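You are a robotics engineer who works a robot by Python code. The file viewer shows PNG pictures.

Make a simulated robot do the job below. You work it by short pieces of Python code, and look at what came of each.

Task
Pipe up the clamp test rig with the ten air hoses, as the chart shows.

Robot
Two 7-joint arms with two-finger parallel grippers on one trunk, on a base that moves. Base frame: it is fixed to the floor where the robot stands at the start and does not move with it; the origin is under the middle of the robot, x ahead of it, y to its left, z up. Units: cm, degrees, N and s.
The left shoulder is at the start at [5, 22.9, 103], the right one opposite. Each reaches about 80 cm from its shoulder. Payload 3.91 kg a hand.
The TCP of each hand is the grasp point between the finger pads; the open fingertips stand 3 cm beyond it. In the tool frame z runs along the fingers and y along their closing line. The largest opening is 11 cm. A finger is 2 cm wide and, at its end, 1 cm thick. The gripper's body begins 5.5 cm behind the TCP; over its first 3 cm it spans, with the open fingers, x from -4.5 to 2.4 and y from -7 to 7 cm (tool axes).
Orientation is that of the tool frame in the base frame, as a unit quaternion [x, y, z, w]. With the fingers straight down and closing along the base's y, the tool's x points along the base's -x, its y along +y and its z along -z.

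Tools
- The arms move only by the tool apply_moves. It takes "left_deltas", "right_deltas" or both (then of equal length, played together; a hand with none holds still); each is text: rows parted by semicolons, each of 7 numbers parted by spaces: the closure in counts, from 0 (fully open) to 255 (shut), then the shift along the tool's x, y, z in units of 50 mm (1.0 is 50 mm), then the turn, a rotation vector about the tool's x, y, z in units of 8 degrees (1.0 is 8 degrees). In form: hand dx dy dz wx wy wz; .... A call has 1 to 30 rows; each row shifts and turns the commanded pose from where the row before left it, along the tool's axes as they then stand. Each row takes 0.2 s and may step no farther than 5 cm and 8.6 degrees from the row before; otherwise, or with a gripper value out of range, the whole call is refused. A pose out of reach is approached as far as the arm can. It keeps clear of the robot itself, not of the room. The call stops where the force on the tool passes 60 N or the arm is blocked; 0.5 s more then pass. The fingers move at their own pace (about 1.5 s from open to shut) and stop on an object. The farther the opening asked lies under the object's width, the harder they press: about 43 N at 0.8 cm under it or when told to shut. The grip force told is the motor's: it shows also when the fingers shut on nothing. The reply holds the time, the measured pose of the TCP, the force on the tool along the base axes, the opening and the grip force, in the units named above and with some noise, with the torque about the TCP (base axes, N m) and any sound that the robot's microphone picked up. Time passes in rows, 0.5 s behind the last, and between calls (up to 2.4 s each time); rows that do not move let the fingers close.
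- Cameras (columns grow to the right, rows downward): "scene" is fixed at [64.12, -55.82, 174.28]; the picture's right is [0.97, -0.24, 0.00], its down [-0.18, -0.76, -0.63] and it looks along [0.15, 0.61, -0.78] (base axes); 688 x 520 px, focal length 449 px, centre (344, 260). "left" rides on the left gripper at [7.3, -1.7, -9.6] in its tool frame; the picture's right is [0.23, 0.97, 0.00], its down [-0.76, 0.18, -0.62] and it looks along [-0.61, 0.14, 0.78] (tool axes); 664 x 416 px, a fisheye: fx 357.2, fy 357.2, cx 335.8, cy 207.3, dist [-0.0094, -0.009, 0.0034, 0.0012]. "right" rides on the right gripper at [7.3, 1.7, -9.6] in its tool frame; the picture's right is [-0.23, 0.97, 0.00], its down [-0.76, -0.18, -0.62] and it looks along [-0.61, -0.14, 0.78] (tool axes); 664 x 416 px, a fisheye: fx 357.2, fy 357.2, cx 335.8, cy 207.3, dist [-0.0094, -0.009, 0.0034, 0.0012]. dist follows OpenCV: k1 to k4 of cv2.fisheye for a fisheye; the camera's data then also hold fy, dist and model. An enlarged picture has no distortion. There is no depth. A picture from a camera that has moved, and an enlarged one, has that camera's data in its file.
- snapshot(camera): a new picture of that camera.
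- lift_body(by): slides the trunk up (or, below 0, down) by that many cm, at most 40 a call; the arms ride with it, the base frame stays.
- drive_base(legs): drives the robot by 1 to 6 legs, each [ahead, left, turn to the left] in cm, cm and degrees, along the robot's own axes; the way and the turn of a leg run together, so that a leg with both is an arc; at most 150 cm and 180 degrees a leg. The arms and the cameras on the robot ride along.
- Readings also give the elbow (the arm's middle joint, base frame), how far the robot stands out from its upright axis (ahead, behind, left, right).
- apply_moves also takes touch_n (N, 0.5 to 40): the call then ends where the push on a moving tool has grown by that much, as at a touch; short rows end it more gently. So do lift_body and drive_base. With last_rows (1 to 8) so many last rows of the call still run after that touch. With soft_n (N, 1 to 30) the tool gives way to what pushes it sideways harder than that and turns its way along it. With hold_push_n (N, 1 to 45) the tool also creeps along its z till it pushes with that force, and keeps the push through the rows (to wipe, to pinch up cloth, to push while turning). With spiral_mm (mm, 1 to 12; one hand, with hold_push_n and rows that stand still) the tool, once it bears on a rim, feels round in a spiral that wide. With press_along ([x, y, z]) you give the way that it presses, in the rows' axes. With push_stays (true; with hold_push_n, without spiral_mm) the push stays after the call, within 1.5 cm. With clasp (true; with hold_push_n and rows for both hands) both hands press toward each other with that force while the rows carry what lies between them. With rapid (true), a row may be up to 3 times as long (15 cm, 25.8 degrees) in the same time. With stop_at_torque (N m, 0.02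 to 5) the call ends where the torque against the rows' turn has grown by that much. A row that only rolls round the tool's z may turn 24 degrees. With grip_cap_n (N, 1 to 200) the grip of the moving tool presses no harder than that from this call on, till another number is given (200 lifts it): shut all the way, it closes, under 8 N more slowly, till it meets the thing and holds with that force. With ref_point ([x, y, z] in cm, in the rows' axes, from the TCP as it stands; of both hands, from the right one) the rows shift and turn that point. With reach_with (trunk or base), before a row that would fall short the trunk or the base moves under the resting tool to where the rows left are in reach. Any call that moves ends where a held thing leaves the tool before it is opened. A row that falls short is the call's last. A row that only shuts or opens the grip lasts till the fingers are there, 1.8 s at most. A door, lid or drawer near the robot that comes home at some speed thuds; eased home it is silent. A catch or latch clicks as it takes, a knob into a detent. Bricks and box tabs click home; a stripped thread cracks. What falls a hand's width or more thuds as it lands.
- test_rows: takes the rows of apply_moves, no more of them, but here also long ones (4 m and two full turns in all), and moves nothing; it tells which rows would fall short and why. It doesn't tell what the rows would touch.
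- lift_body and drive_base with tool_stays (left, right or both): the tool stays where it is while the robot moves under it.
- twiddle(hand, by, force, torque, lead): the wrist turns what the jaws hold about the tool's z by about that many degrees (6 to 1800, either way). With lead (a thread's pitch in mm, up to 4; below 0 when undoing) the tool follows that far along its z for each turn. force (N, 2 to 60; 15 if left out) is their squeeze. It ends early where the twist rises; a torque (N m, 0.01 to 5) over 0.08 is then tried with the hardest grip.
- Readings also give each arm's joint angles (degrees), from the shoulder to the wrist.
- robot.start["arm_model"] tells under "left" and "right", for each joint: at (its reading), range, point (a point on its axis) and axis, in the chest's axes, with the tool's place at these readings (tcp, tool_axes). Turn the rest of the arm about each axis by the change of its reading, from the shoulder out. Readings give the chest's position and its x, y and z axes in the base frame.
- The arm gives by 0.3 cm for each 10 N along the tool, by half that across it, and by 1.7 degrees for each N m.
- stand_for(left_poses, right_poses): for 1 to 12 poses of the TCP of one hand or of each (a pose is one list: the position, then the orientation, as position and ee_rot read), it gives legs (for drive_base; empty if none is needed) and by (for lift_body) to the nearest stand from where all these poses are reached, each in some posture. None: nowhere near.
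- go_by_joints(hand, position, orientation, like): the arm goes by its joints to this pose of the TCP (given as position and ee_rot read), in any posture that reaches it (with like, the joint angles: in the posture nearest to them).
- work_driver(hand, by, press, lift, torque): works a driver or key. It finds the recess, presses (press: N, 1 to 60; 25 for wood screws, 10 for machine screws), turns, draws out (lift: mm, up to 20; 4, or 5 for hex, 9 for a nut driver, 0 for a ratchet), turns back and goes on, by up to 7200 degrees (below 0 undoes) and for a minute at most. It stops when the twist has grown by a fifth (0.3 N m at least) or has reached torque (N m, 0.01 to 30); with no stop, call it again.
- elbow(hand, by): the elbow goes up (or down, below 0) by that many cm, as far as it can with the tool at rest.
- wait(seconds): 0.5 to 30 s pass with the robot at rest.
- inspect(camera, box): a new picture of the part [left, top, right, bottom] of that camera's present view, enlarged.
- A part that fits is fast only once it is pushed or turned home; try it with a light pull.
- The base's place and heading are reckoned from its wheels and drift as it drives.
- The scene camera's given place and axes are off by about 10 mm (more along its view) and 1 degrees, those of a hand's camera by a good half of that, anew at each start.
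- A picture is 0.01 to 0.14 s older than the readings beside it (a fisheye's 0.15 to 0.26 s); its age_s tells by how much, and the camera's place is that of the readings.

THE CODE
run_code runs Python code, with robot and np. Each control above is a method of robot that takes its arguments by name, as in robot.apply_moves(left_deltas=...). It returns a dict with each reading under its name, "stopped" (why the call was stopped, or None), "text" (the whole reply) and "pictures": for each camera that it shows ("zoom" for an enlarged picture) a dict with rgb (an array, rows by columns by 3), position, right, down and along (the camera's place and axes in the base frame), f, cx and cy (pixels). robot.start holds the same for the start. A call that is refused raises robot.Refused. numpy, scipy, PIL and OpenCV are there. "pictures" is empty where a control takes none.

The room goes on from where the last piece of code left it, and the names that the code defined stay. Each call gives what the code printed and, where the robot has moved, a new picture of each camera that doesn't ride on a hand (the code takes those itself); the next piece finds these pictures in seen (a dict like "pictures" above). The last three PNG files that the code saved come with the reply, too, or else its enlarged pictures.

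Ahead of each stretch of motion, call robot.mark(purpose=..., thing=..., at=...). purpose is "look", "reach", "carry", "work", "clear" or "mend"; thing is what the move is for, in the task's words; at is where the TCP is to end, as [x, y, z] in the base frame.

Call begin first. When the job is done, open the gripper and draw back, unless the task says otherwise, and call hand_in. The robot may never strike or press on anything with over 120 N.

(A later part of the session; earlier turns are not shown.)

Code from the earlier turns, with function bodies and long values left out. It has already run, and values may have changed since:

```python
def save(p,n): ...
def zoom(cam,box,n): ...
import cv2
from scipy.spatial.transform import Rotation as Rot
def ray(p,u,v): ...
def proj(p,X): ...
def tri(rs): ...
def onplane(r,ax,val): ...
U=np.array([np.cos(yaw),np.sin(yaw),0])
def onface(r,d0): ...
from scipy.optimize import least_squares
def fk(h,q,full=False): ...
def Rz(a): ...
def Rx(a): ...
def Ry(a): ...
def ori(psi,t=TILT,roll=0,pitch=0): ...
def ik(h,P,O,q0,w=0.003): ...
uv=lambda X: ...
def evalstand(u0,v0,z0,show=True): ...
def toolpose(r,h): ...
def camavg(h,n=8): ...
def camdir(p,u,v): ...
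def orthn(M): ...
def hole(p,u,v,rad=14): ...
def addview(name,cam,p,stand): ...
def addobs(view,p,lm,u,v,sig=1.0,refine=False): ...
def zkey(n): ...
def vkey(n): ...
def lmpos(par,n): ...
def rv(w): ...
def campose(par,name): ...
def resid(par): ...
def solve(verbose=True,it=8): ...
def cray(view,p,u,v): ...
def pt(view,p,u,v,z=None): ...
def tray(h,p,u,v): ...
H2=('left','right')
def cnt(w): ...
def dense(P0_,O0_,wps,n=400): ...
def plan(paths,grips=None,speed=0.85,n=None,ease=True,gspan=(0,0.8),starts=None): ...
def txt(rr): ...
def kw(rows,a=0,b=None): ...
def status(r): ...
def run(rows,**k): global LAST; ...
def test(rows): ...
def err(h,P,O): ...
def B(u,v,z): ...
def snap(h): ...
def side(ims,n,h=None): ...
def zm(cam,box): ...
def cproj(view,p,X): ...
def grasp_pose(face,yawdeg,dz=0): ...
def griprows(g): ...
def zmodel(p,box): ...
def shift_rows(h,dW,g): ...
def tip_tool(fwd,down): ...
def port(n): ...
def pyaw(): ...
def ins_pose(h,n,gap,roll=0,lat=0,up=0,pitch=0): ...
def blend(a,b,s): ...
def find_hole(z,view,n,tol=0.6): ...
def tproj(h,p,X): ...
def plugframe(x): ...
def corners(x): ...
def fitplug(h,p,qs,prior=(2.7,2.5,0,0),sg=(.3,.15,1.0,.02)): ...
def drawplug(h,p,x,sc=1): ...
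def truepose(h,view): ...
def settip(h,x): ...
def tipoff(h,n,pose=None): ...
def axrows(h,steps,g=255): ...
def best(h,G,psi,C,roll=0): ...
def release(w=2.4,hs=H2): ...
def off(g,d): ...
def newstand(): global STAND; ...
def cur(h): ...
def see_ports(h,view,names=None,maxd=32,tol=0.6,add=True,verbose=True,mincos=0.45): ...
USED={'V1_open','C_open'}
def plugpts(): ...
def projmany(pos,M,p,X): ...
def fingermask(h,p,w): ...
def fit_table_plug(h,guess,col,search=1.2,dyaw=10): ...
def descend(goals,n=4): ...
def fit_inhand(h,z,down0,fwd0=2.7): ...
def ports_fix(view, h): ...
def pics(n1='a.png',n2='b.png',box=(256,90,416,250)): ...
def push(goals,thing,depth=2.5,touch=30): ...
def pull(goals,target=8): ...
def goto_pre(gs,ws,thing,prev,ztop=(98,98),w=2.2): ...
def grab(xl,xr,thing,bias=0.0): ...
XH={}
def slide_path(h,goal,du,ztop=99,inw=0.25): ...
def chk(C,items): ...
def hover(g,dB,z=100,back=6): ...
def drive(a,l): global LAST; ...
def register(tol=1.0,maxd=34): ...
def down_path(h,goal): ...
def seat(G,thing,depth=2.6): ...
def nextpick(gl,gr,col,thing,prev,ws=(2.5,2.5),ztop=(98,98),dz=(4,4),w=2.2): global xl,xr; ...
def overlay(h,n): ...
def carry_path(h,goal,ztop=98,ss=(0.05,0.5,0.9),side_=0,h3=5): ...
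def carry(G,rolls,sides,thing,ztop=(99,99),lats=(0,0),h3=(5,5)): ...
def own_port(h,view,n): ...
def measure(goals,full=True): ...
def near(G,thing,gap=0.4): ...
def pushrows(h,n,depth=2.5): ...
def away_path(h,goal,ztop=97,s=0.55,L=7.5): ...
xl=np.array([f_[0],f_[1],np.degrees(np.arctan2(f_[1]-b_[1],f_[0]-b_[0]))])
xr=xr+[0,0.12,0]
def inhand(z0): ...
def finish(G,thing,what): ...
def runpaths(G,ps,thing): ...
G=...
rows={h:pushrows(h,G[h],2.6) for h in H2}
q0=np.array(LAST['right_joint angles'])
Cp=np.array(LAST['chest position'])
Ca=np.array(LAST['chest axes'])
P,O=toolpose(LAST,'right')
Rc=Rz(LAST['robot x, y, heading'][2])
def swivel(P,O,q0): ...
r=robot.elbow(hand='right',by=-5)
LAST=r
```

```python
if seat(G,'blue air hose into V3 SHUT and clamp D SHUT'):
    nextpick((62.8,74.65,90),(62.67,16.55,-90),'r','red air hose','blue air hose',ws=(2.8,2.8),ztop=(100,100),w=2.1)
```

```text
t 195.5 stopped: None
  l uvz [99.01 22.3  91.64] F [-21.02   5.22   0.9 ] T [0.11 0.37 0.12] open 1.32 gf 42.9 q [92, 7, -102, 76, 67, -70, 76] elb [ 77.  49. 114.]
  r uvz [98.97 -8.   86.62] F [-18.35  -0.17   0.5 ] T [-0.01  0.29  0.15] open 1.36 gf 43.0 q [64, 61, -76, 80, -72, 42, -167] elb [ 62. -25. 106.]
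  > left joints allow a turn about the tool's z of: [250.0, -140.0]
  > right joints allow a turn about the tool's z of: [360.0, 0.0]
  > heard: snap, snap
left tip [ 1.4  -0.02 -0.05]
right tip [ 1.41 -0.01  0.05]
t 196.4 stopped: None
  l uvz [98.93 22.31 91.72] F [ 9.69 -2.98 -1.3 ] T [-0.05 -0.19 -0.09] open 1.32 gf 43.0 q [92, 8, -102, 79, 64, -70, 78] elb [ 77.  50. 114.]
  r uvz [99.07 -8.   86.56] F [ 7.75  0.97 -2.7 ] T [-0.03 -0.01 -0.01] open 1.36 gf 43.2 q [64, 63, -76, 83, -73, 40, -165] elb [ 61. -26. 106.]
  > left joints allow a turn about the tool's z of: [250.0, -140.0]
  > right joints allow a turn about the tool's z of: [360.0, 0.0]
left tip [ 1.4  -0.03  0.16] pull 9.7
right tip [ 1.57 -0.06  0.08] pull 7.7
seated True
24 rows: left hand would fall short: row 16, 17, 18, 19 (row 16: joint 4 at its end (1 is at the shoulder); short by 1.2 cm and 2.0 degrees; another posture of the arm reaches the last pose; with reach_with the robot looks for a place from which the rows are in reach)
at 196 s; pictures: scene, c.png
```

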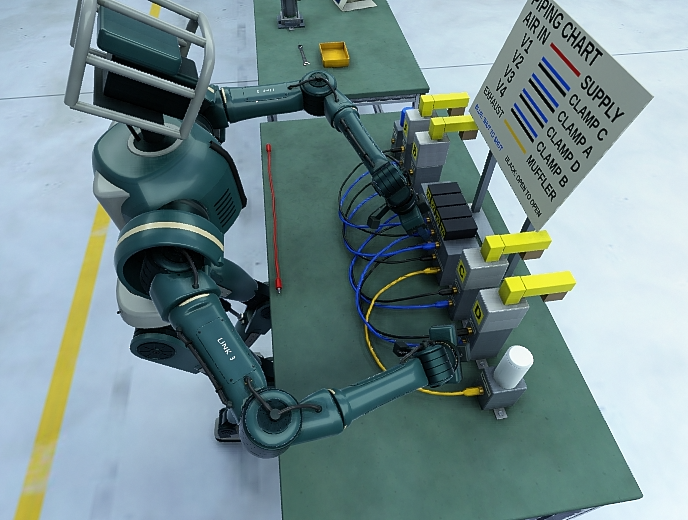

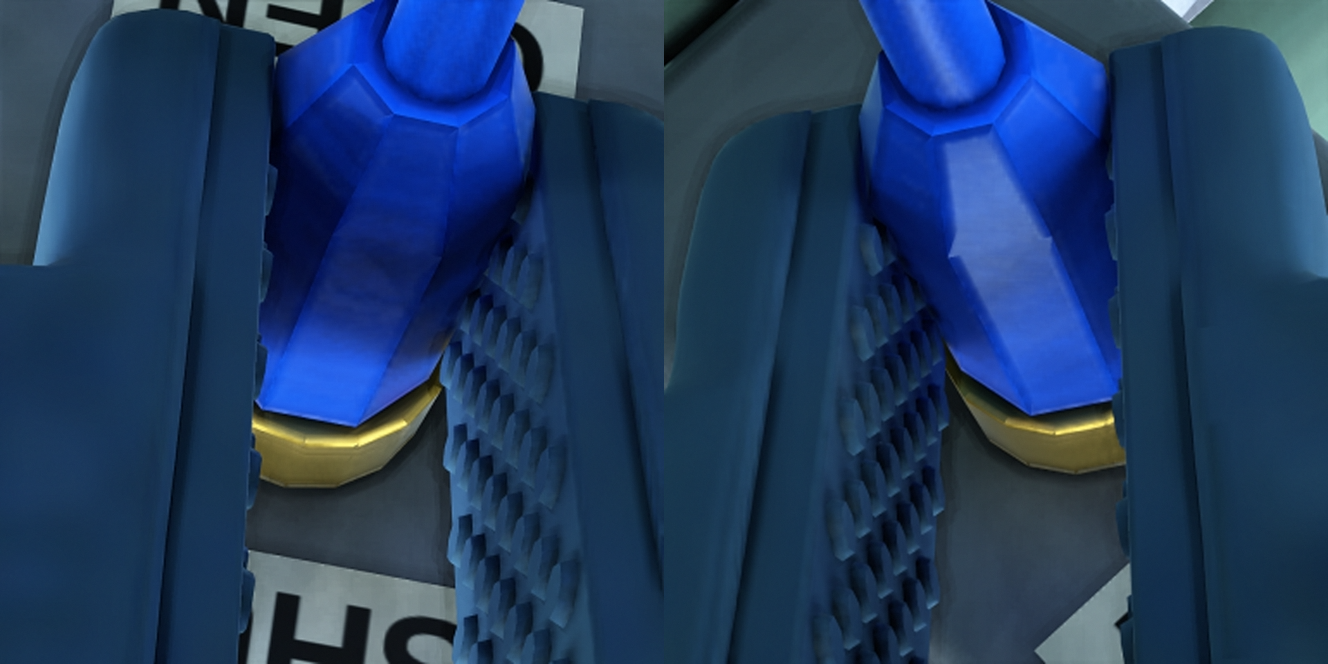

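```python
rl=(62.8,74.65,90); rr=(62.67,16.55,-90)
gs={'left':grasp_pose(rl[:2],rl[2],4),'right':grasp_pose(rr[:2],rr[2],4)}
def mk():
    a=away_path('left',gs['left'],100); b=away_path('right',gs['right'],100)
    pl_=[a[0],(B(85,52,99),blend(a[0],a[2],0.45)[1]),(B(71,70,92.5),blend(a[0],a[2],0.8)[1]),a[2]]
    pr_=[b[0],(B(82,4,99),blend(b[0],b[2],0.45)[1]),(B(69,14.5,93),blend(b[0],b[2],0.8)[1]),b[2]]
    return plan({'left':pl_,'right':pr_},{'left':cnt(2.8),'right':cnt(2.8)},gspan=(0.25,0.8))
t=test(mk())
if 'every row' in t['text']:
    robot.mark(purpose='clear',thing='blue air hose',at=list(cur('left')[0])); release(2.1)
    robot.mark(purpose='reach',thing='red air hose',at=list(gs['left'][0]))
    r=run(mk())
    for h in H2: err(h,*gs[h])
    xl,a=fit_table_plug('left',rl,'r'); xr,b=fit_table_plug('right',rr,'r')
    side([snap('left'),snap('right')],'a.png'); side([a,b],'b.png')
```

```text
26 rows: every row is in reach
t 197.8 stopped: None
  l uvz [98.95 22.28 91.71] F [ 0.21 -0.08 -0.1 ] T [-0.01 -0.01  0.  ] open 2.17 gf 0.0 q [92, 8, -102, 79, 64, -70, 78] elb [ 77.  49. 114.]
  r uvz [99.02 -7.99 86.49] F [-1.12 -2.1  -2.2 ] T [ 0.03 -0.09  0.03] open 2.11 gf 0.1 q [64, 62, -76, 82, -73, 40, -166] elb [ 61. -26. 106.]
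  > left joints allow a turn about the tool's z of: [250.0, -140.0]
  > right joints allow a turn about the tool's z of: [360.0, 0.0]
t 203.4 stopped: None
  l uvz [61.59 72.2  87.87] F [ 0.3   0.03 -0.7 ] T [ 0.02 -0.01  0.  ] open 2.76 gf 0.0 q [98, 113, -120, 141, 45, -96, 122] elb [ 36.  76. 111.]
  r uvz [61.72 19.16 87.36] F [-0.01 -1.    0.1 ] T [-0.03  0.02 -0.02] open 2.75 gf 0.1 q [94, -4, -111, 122, -80, 95, 34] elb [ 77.   5. 114.]
  > left joints allow a turn about the tool's z of: [310.0, -70.0]
  > right joints allow a turn about the tool's z of: [140.0, -60.0]
  err left [-0.73 -0.    0.68] [0.41 0.45 0.27]
  err right [-0.67 -0.34  0.17] [-0.21  0.27  0.08]
left plug [62.6  74.37 90.29] fill 0.99
right plug [ 62.34  16.81 -90.81] fill 0.97
at 203 s; pictures: scene, a.png, b.png
```

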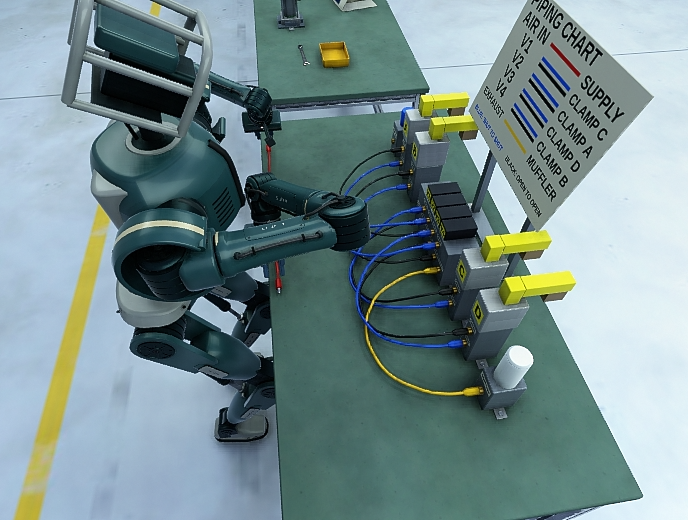

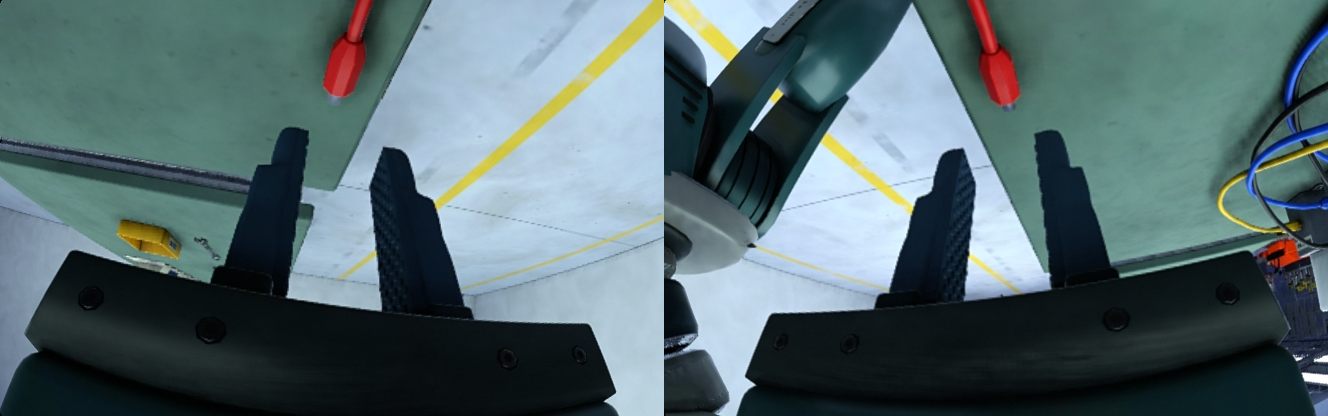

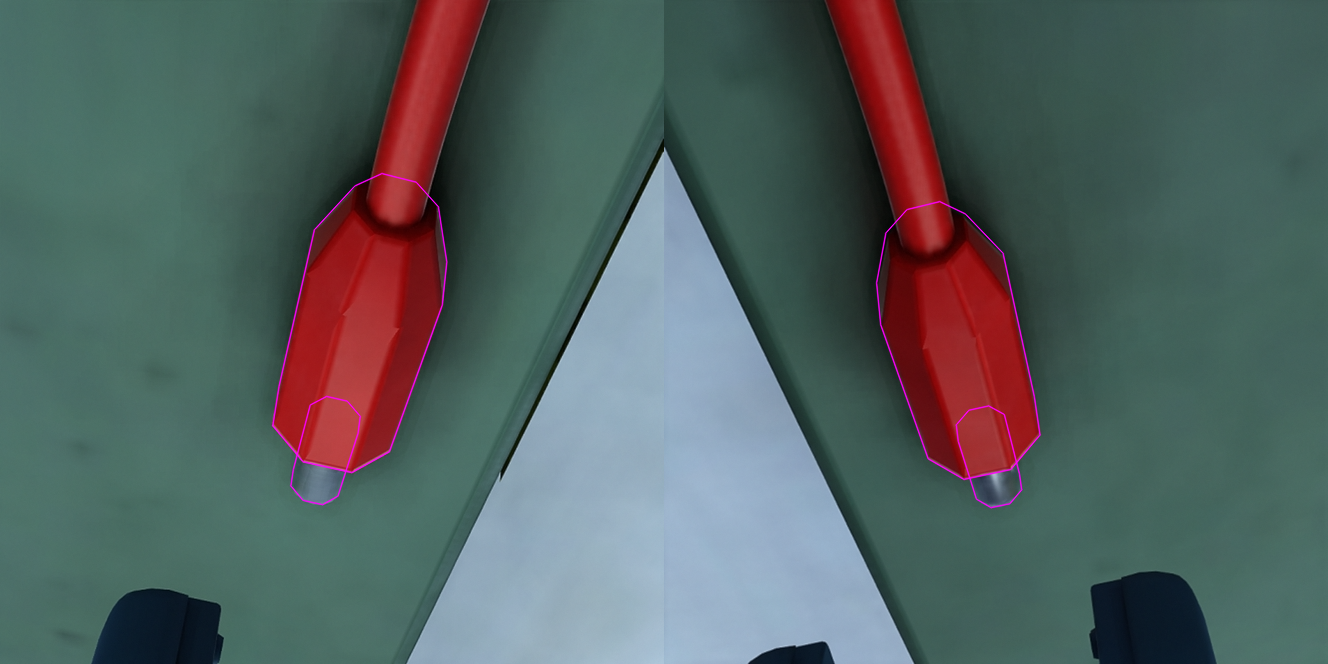

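```python
if grab(xl,xr,'red air hose'):
    G={'left':'airin','right':'supply'}
    gl=ins_pose('left',G['left'],1.2,lat=-0.15); gr=ins_pose('right',G['right'],1.2,lat=0.15)
    pl_=carry_path('left',gl,100,ss=(0.12,0.5,0.88),side_=0,h3=8); pr_=carry_path('right',gr,101,ss=(0.12,0.5,0.88),side_=1.8,h3=9)
    pl_[0][0][2]-=1; pr_[0][0][2]-=1
    pl_.insert(3,(gl[0]+B(-1.0,0.1,3.0),gl[1])); pr_.insert(3,(gr[0]+B(-1.0,0.1,3.3),gr[1]))
    runpaths(G,{'left':pl_,'right':pr_},'red air hose')
```

```text
t 205.7 stopped: None
  l uvz [62.2  71.97 83.1 ] F [0.2  1.12 0.3 ] T [-0.    0.01 -0.01] open 2.76 gf 0.1 q [92, 107, -125, 137, 40, -87, 130] elb [ 39.  77. 112.]
  r uvz [62.07 19.9  83.25] F [-0.24  0.48  0.5 ] T [-0.02 -0.02  0.  ] open 2.75 gf 0.1 q [90, -6, -116, 117, -86, 92, 34] elb [ 77.   6. 112.]
  > left joints allow a turn about the tool's z of: [310.0, -50.0]
  > right joints allow a turn about the tool's z of: [140.0, -200.0]
  err left [ 0.06  0.04 -0.09] [-0.06  0.13 -0.18]
  err right [-0.03  0.14  0.06] [0.29 0.06 0.03]
t 206.2 stopped: None
  l uvz [62.2  71.97 83.1 ] F [-0.19  0.99 -0.8 ] T [-0.02 -0.01 -0.01] open 1.34 gf 42.9 q [92, 107, -125, 137, 40, -87, 130] elb [ 39.  77. 112.]
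  r uvz [62.06 19.9  83.25] F [-0.48 -0.24 -0.5 ] T [-0.04 -0.02 -0.01] open 1.35 gf 43.0 q [90, -6, -116, 117, -86, 92, 34] elb [ 77.   6. 112.]
  > left joints allow a turn about the tool's z of: [310.0, -50.0]
  > right joints allow a turn about the tool's z of: [140.0, -200.0]
left in hand [2.81 2.46 0.   0.  ] prior down 2.43
right in hand [3.07 2.46 0.   0.  ] prior down 2.53
[66.79 71.02 89.1 ] [66.44 21.44 89.25]
[ 79.81  68.83 100.  ] [ 79.4   27.14 101.  ]
[92.82 66.64 94.9 ] [92.37 34.63 95.9 ]
[95.93 66.05 89.9 ] [95.46 34.73 90.2 ]
[96.93 65.95 86.9 ] [96.46 34.63 86.9 ]
20 rows: every row is in reach
t 210.7 stopped: None
  l uvz [96.44 66.25 86.89] F [-0.15  0.59  0.3 ] T [0.01 0.01 0.01] open 1.34 gf 43.3 q [90, 68, -106, 89, 76, -46, 28] elb [ 60.  75. 112.]
  r uvz [96.2  34.99 86.94] F [-1.1  -0.09 -1.3 ] T [ 0.01  0.   -0.01] open 1.35 gf 42.8 q [93, -11, -113, 65, -109, 64, -94] elb [ 77.   9. 113.]
  > left joints allow a turn about the tool's z of: [200.0, -140.0]
  > right joints allow a turn about the tool's z of: [290.0, -80.0]
  err left [-0.03 -0.08 -0.01] [-0.03  0.06 -0.16]
  err right [ 0.09 -0.02  0.04] [-0.3  -0.17  0.  ]
left sees []
left own rim 27 pts, off [-0.21 -0.11] rms 0.005
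right sees []
right own rim 23 pts, off [ 0.02 -0.05] rms 0.005
left airin tip off [-0.99 -0.23  0.03] reading [-1.18 -0.17 -0.01] axis [-0.23 -0.1 ] res 0.1
right supply tip off [-1.02  0.19  0.04] reading [-1.1   0.13  0.06] axis [-0.01  0.1 ] res 0.0
at 211 s; pictures: scene, b.png, a.png, c.png
```

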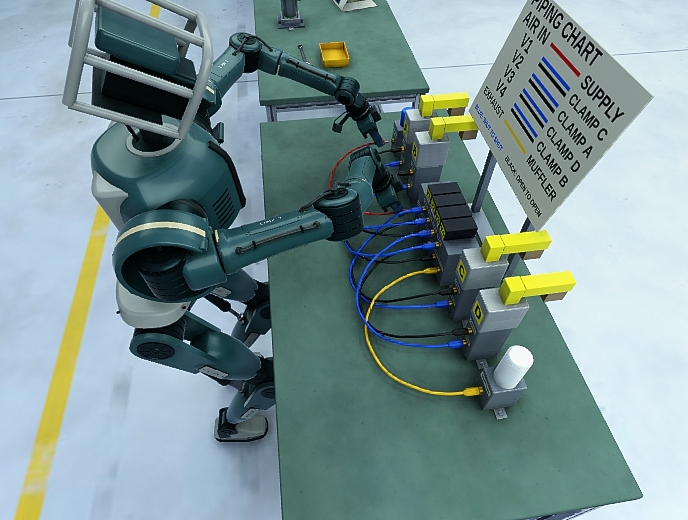

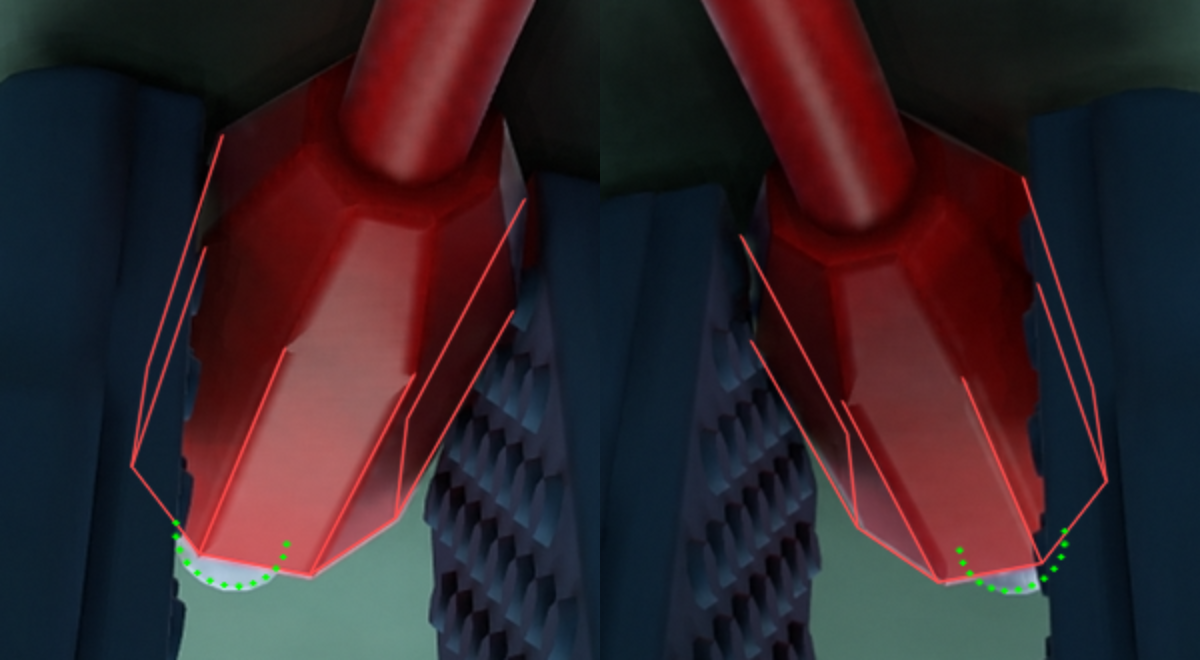

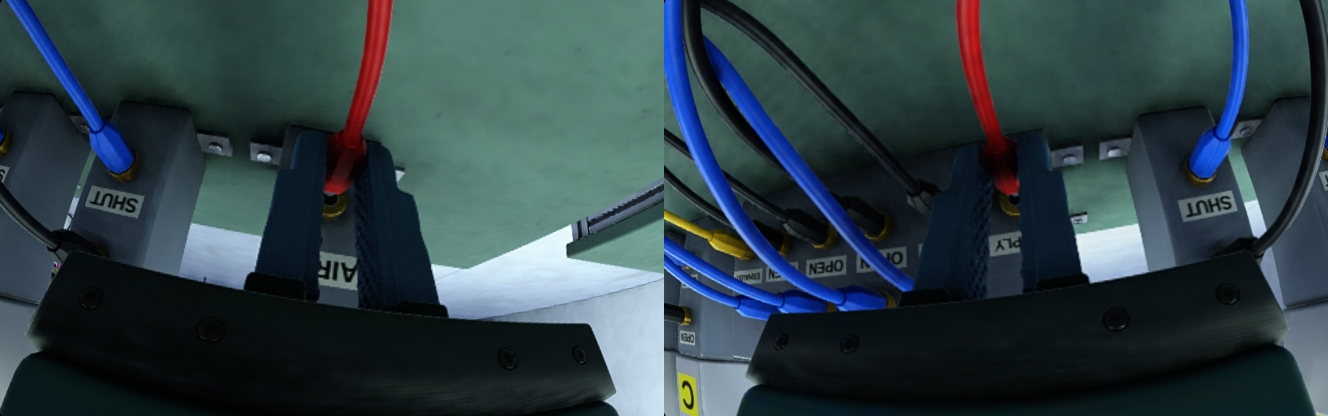

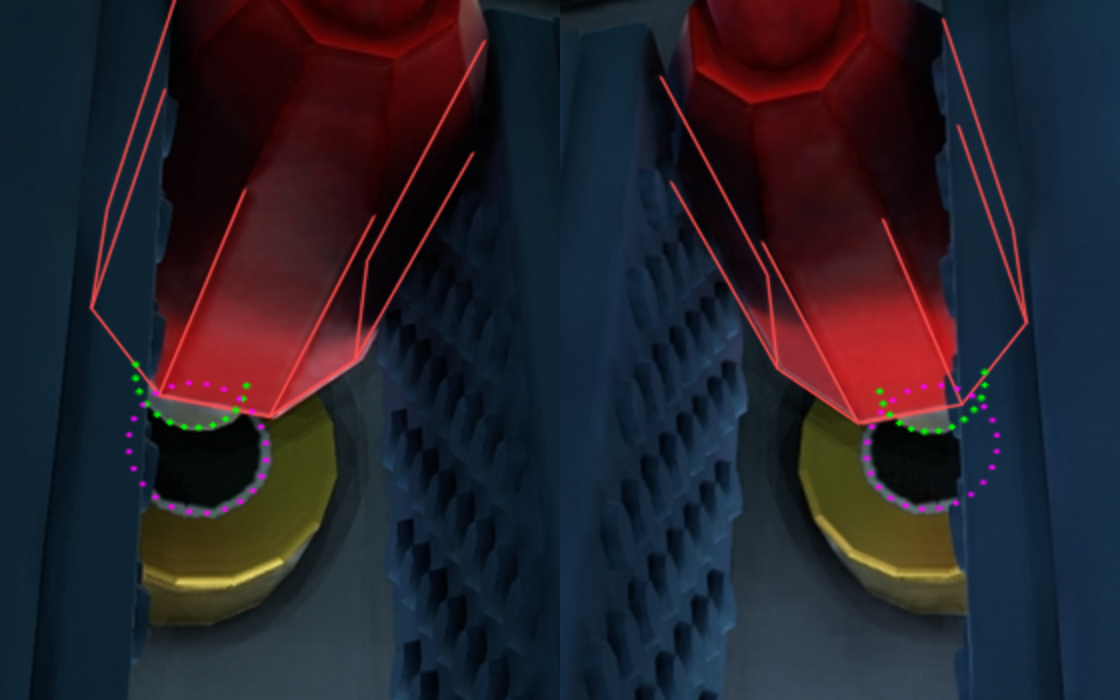

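```python
ok=finish(G,'red air hose','red air hose into AIR IN and SUPPLY')
```

```text
t 211.7 stopped: None
  l uvz [97.07 66.48 86.87] F [ 0.45  0.64 -0.5 ] T [ 0.   -0.02  0.  ] open 1.34 gf 42.9 q [89, 67, -106, 87, 77, -46, 27] elb [ 60.  75. 112.]
  r uvz [96.83 35.   86.92] F [ 0.27 -0.78 -1.2 ] T [-0.01 -0.01 -0.02] open 1.35 gf 42.6 q [92, -11, -113, 63, -109, 64, -96] elb [ 76.   8. 113.]
  > left joints allow a turn about the tool's z of: [200.0, -140.0]
  > right joints allow a turn about the tool's z of: [290.0, -70.0]
left sees []
left own rim 13 pts, off [-0.01 -0.09] rms 0.007
right sees []
right own rim 17 pts, off [-0.02  0.  ] rms 0.005
left airin tip off [-0.35  0.09 -0.  ] reading [-0.56  0.08 -0.04] axis [-0.25 -0.04] res 0.1
right supply tip off [-0.43  0.06  0.01] reading [-0.47  0.15  0.04] axis [-0.03  0.08] res 0.0
t 213.6 stopped: None
  l uvz [98.98 66.51 86.96] F [-22.61  -2.04   1.1 ] T [-0.02  0.34 -0.07] open 1.34 gf 43.2 q [88, 62, -105, 80, 81, -47, 23] elb [ 62.  73. 112.]
  r uvz [98.5  34.98 87.02] F [-24.95  -7.46   2.2 ] T [-0.2   0.55 -0.21] open 1.35 gf 43.0 q [90, -13, -112, 54, -106, 63, -103] elb [ 76.  10. 112.]
  > left joints allow a turn about the tool's z of: [190.0, -150.0]
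  > right joints allow a turn about the tool's z of: [290.0, -70.0]
  > heard: snap, snap
left tip [ 1.31  0.09 -0.03]
right tip [1.13 0.11 0.03]
t 214.5 stopped: None
  l uvz [98.98 66.43 86.9 ] F [10.89  0.63 -2.  ] T [ 0.05 -0.17  0.06] open 1.34 gf 42.7 q [88, 64, -105, 84, 78, -45, 26] elb [ 61.  74. 112.]
  r uvz [98.33 34.84 86.95] F [7.52 1.25 2.2 ] T [ 0.   -0.24  0.05] open 1.35 gf 42.8 q [92, -12, -113, 59, -108, 63, -98] elb [ 76.   9. 113.]
  > left joints allow a turn about the tool's z of: [200.0, -150.0]
  > right joints allow a turn about the tool's z of: [290.0, -70.0]
left tip [1.38 0.02 0.04] pull 10.9
right tip [1.04 0.   0.09] pull 7.5
seated True
at 215 s; pictures: scene, a.png, c.png
```

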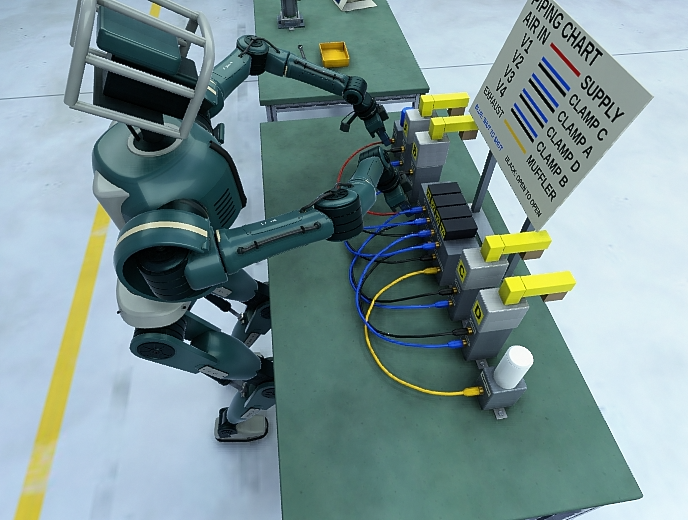

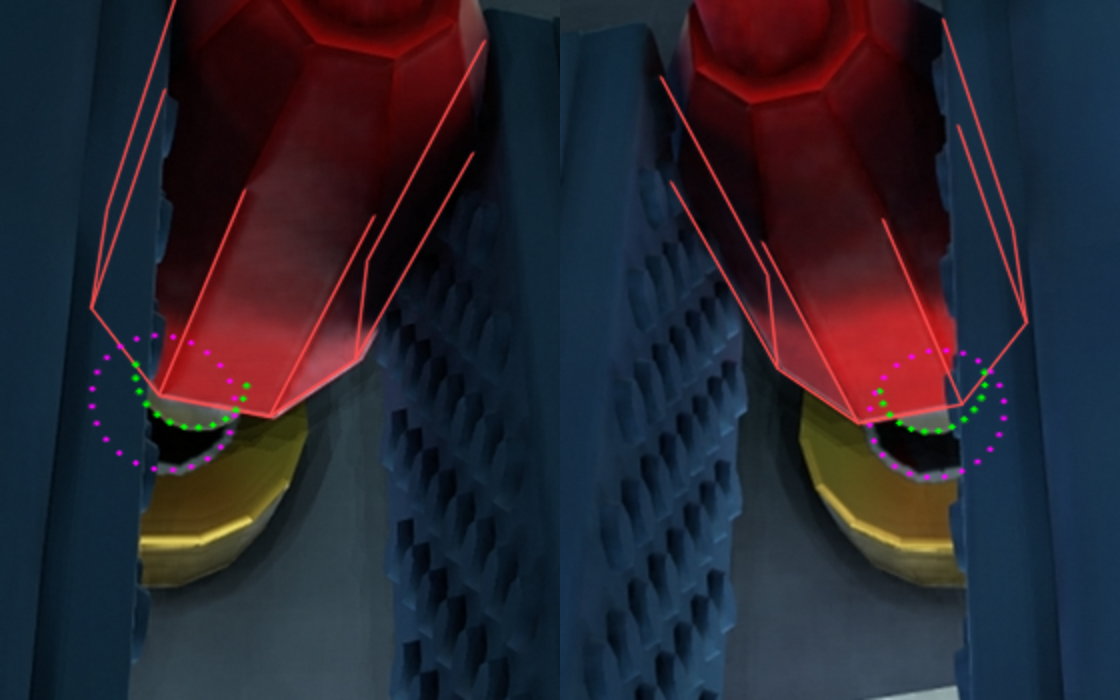

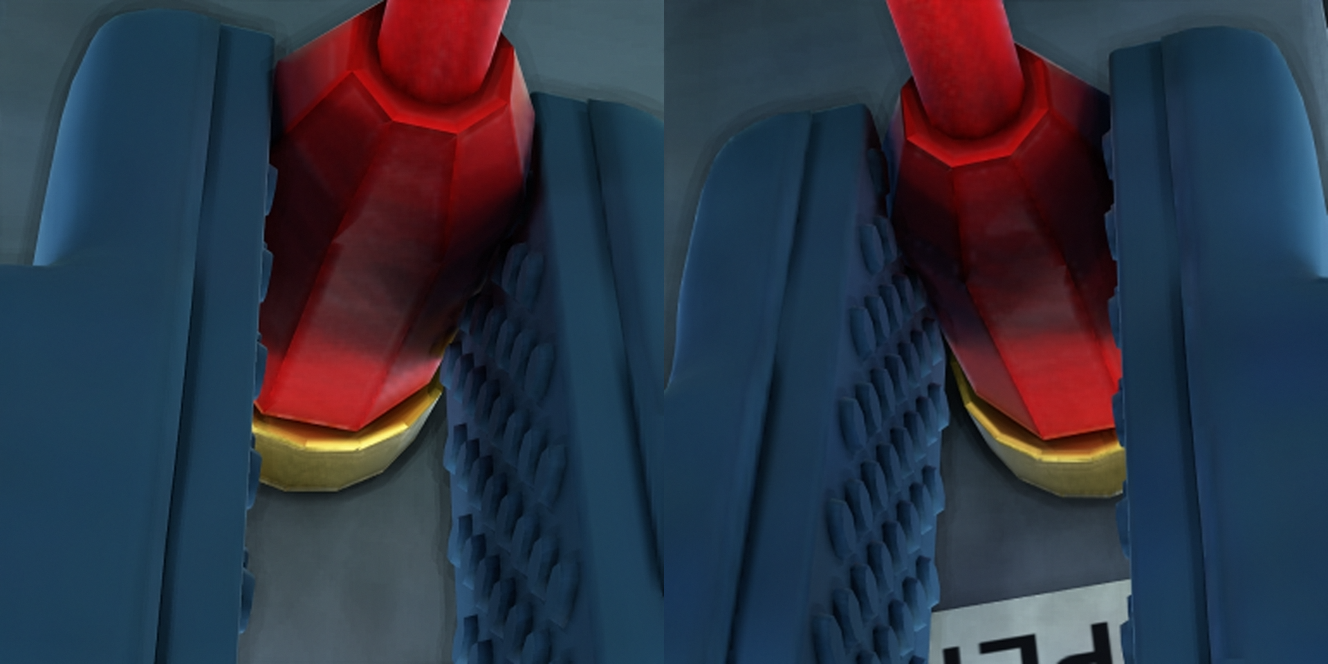

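```python
gs={'left':(B(74,52,110),ori(-4.9,t=10)),'right':(B(74,6,110),ori(-4.9,t=10))}
def mk():
    ps={h:[away_path(h,gs[h],L=9)[0],gs[h]] for h in H2}
    return plan(ps,{'left':0,'right':0},gspan=(0.4,0.9),speed=0.75)
t=test(mk())
if ok and 'every row' in t['text']:
    robot.mark(purpose='clear',thing='red air hose',at=list(gs['left'][0])); release(2.2)
    r=run(mk())
    side([snap('left'),snap('right')],'a.png')
    side([zm('scene',[385,130,445,215]),zm('scene',[400,195,460,285])],'b.png'); side([zm('scene',[430,275,510,410]),zm('scene',[320,130,520,410])],'c.png')
```

```text
20 rows: every row is in reach
t 215.9 stopped: None
  l uvz [98.95 66.41 86.9 ] F [-0.41  0.07  0.2 ] T [-0.02 -0.01 -0.04] open 2.23 gf 0.1 q [88, 64, -105, 83, 78, -45, 26] elb [ 61.  74. 112.]
  r uvz [98.32 34.86 86.94] F [ 0.17 -0.79  0.4 ] T [0.02 0.03 0.01] open 2.26 gf 0.1 q [91, -12, -113, 59, -108, 62, -99] elb [ 76.   9. 113.]
  > left joints allow a turn about the tool's z of: [200.0, -150.0]
  > right joints allow a turn about the tool's z of: [290.0, -70.0]
t 220.4 stopped: None
  l uvz [ 73.16  52.31 110.17] F [ 0.03 -0.3  -0.3 ] T [ 0.05  0.   -0.01] open 10.98 gf 0.0 q [118, 74, -84, 130, 110, -105, 59] elb [ 56.  76. 118.]
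  r uvz [ 73.55   6.4  110.17] F [-0.09 -0.11  0.3 ] T [-0.01 -0.02  0.03] open 11.01 gf 0.0 q [121, 53, -87, 130, -67, 97, -101] elb [ 64. -23. 123.]
  > left joints allow a turn about the tool's z of: [230.0, -110.0]
  > right joints allow a turn about the tool's z of: [290.0, -70.0]
at 220 s; pictures: scene, a.png, b.png, c.png
```

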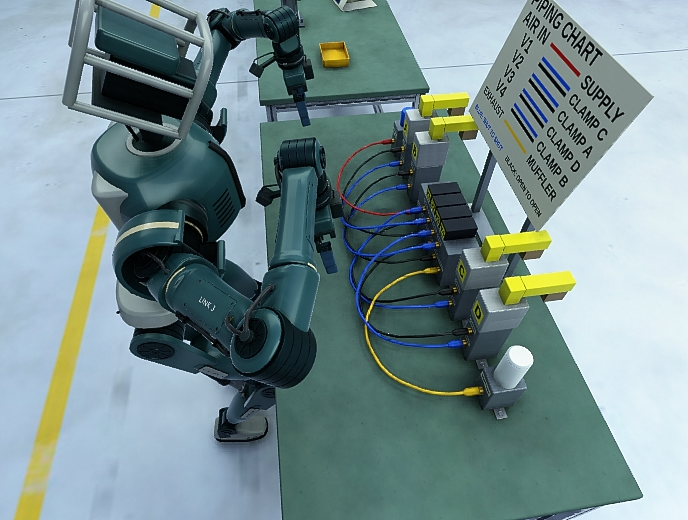

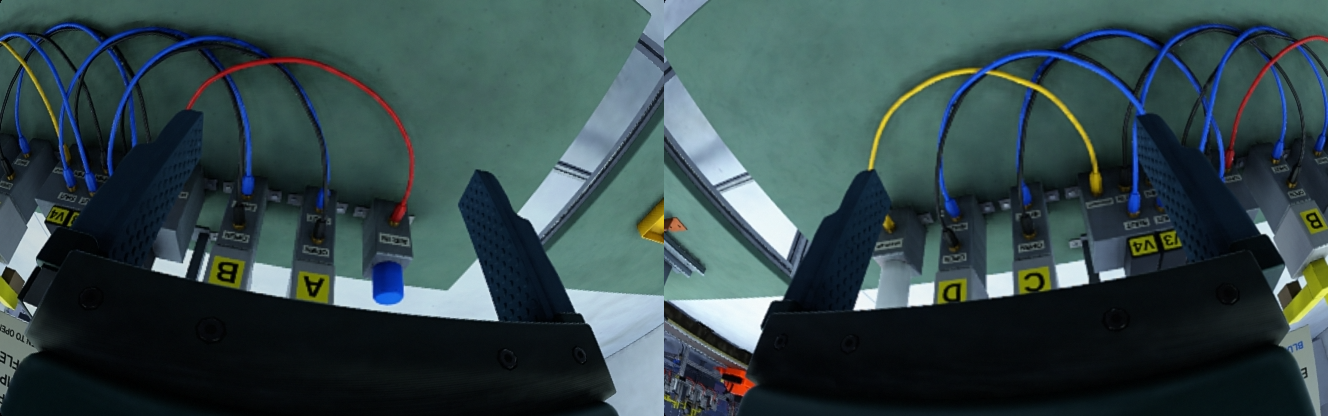

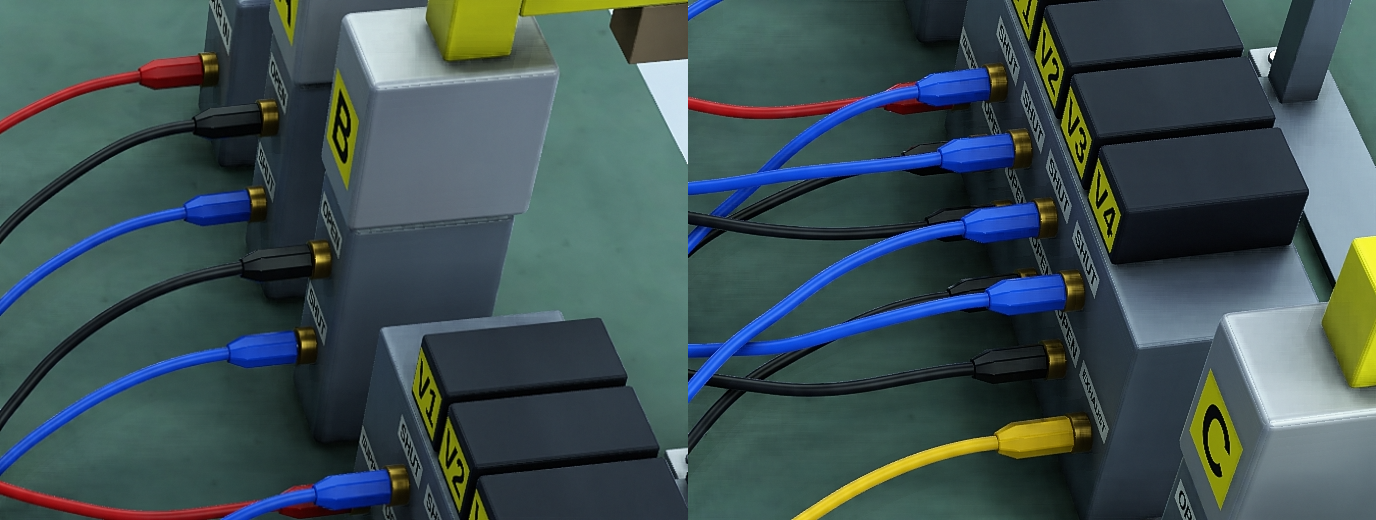

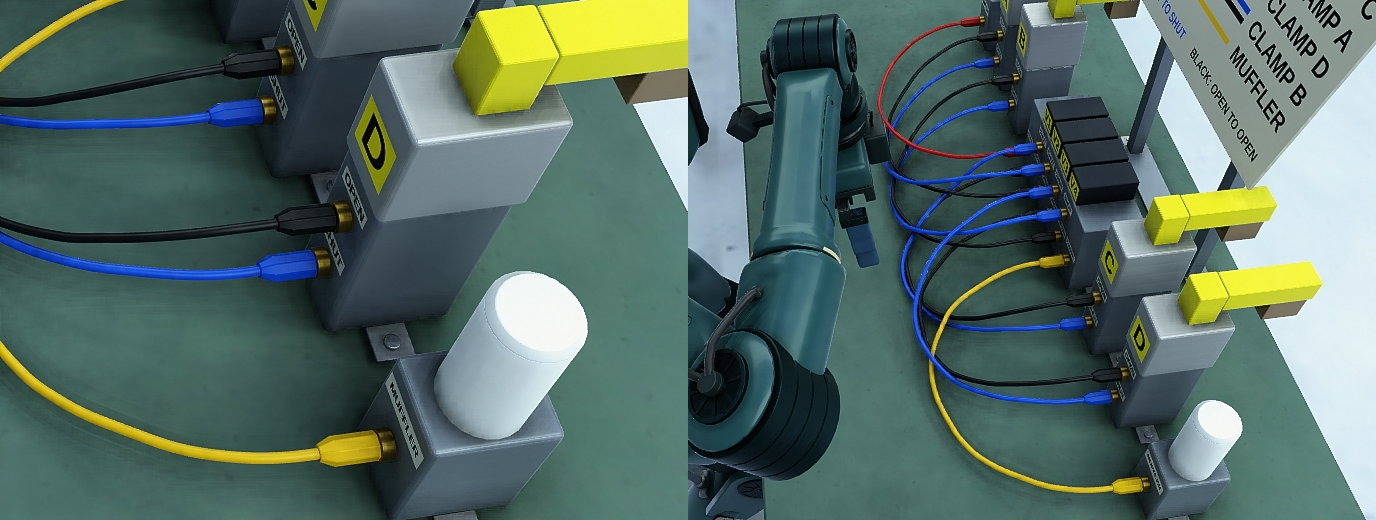

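```python
side([zm('left',[40,130,140,230]),zm('right',[400,140,590,240])],'a.png')
z=zm('scene',[450,0,670,240]); src=np.float32([[367,-50],[614,209],[362,501],[213,243]])
Hm=cv2.getPerspectiveTransform(src,np.float32([[0,0],[760,0],[760,620],[0,620]])); side([cv2.warpPerspective(np.asarray(z['rgb']).astype(np.uint8),Hm,(760,620))],'b.png')
print(sorted(USED),len(USED))
```

```text
['A_open', 'A_shut', 'B_open', 'B_shut', 'C_open', 'C_shut', 'D_open', 'D_shut', 'V1_open', 'V1_shut', 'V2_open', 'V2_shut', 'V3_open', 'V3_shut', 'V4_open', 'V4_shut', 'airin', 'exh', 'muf', 'supply'] 20
at 220 s; pictures: a.png, b.png
```

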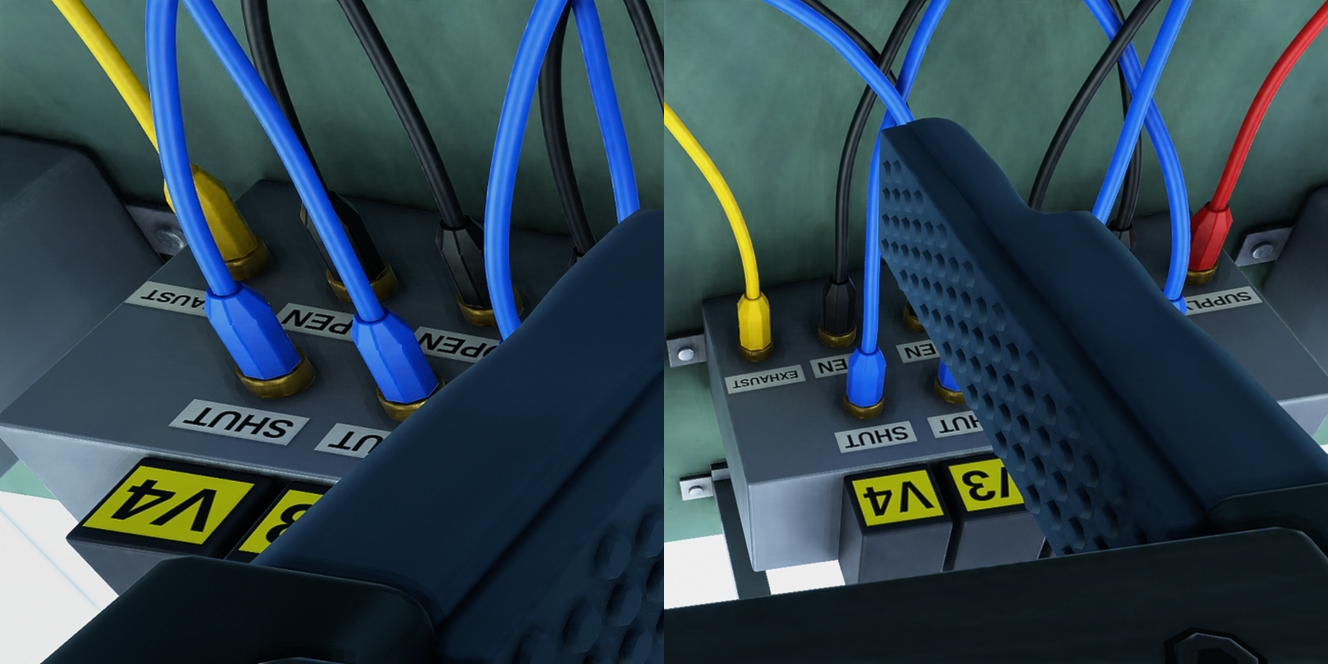

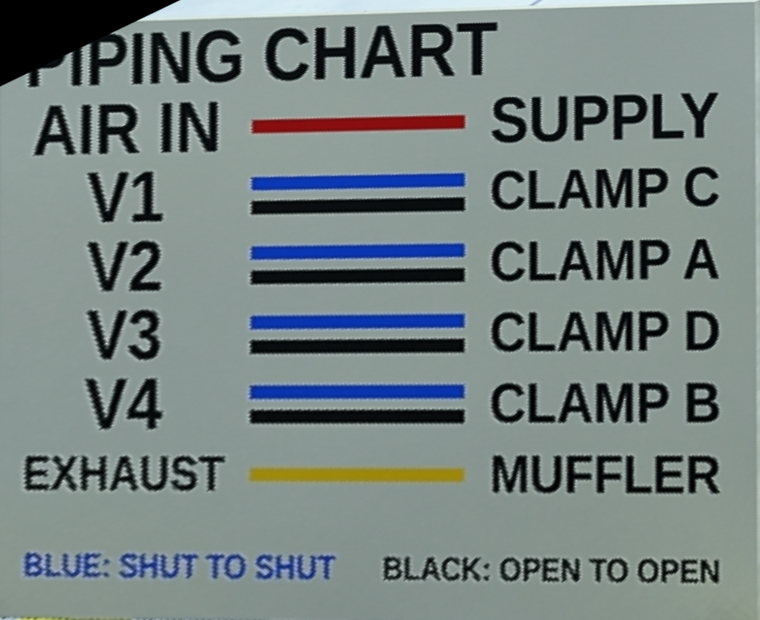

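Request:
hand_in()

```text
Handed in.
```

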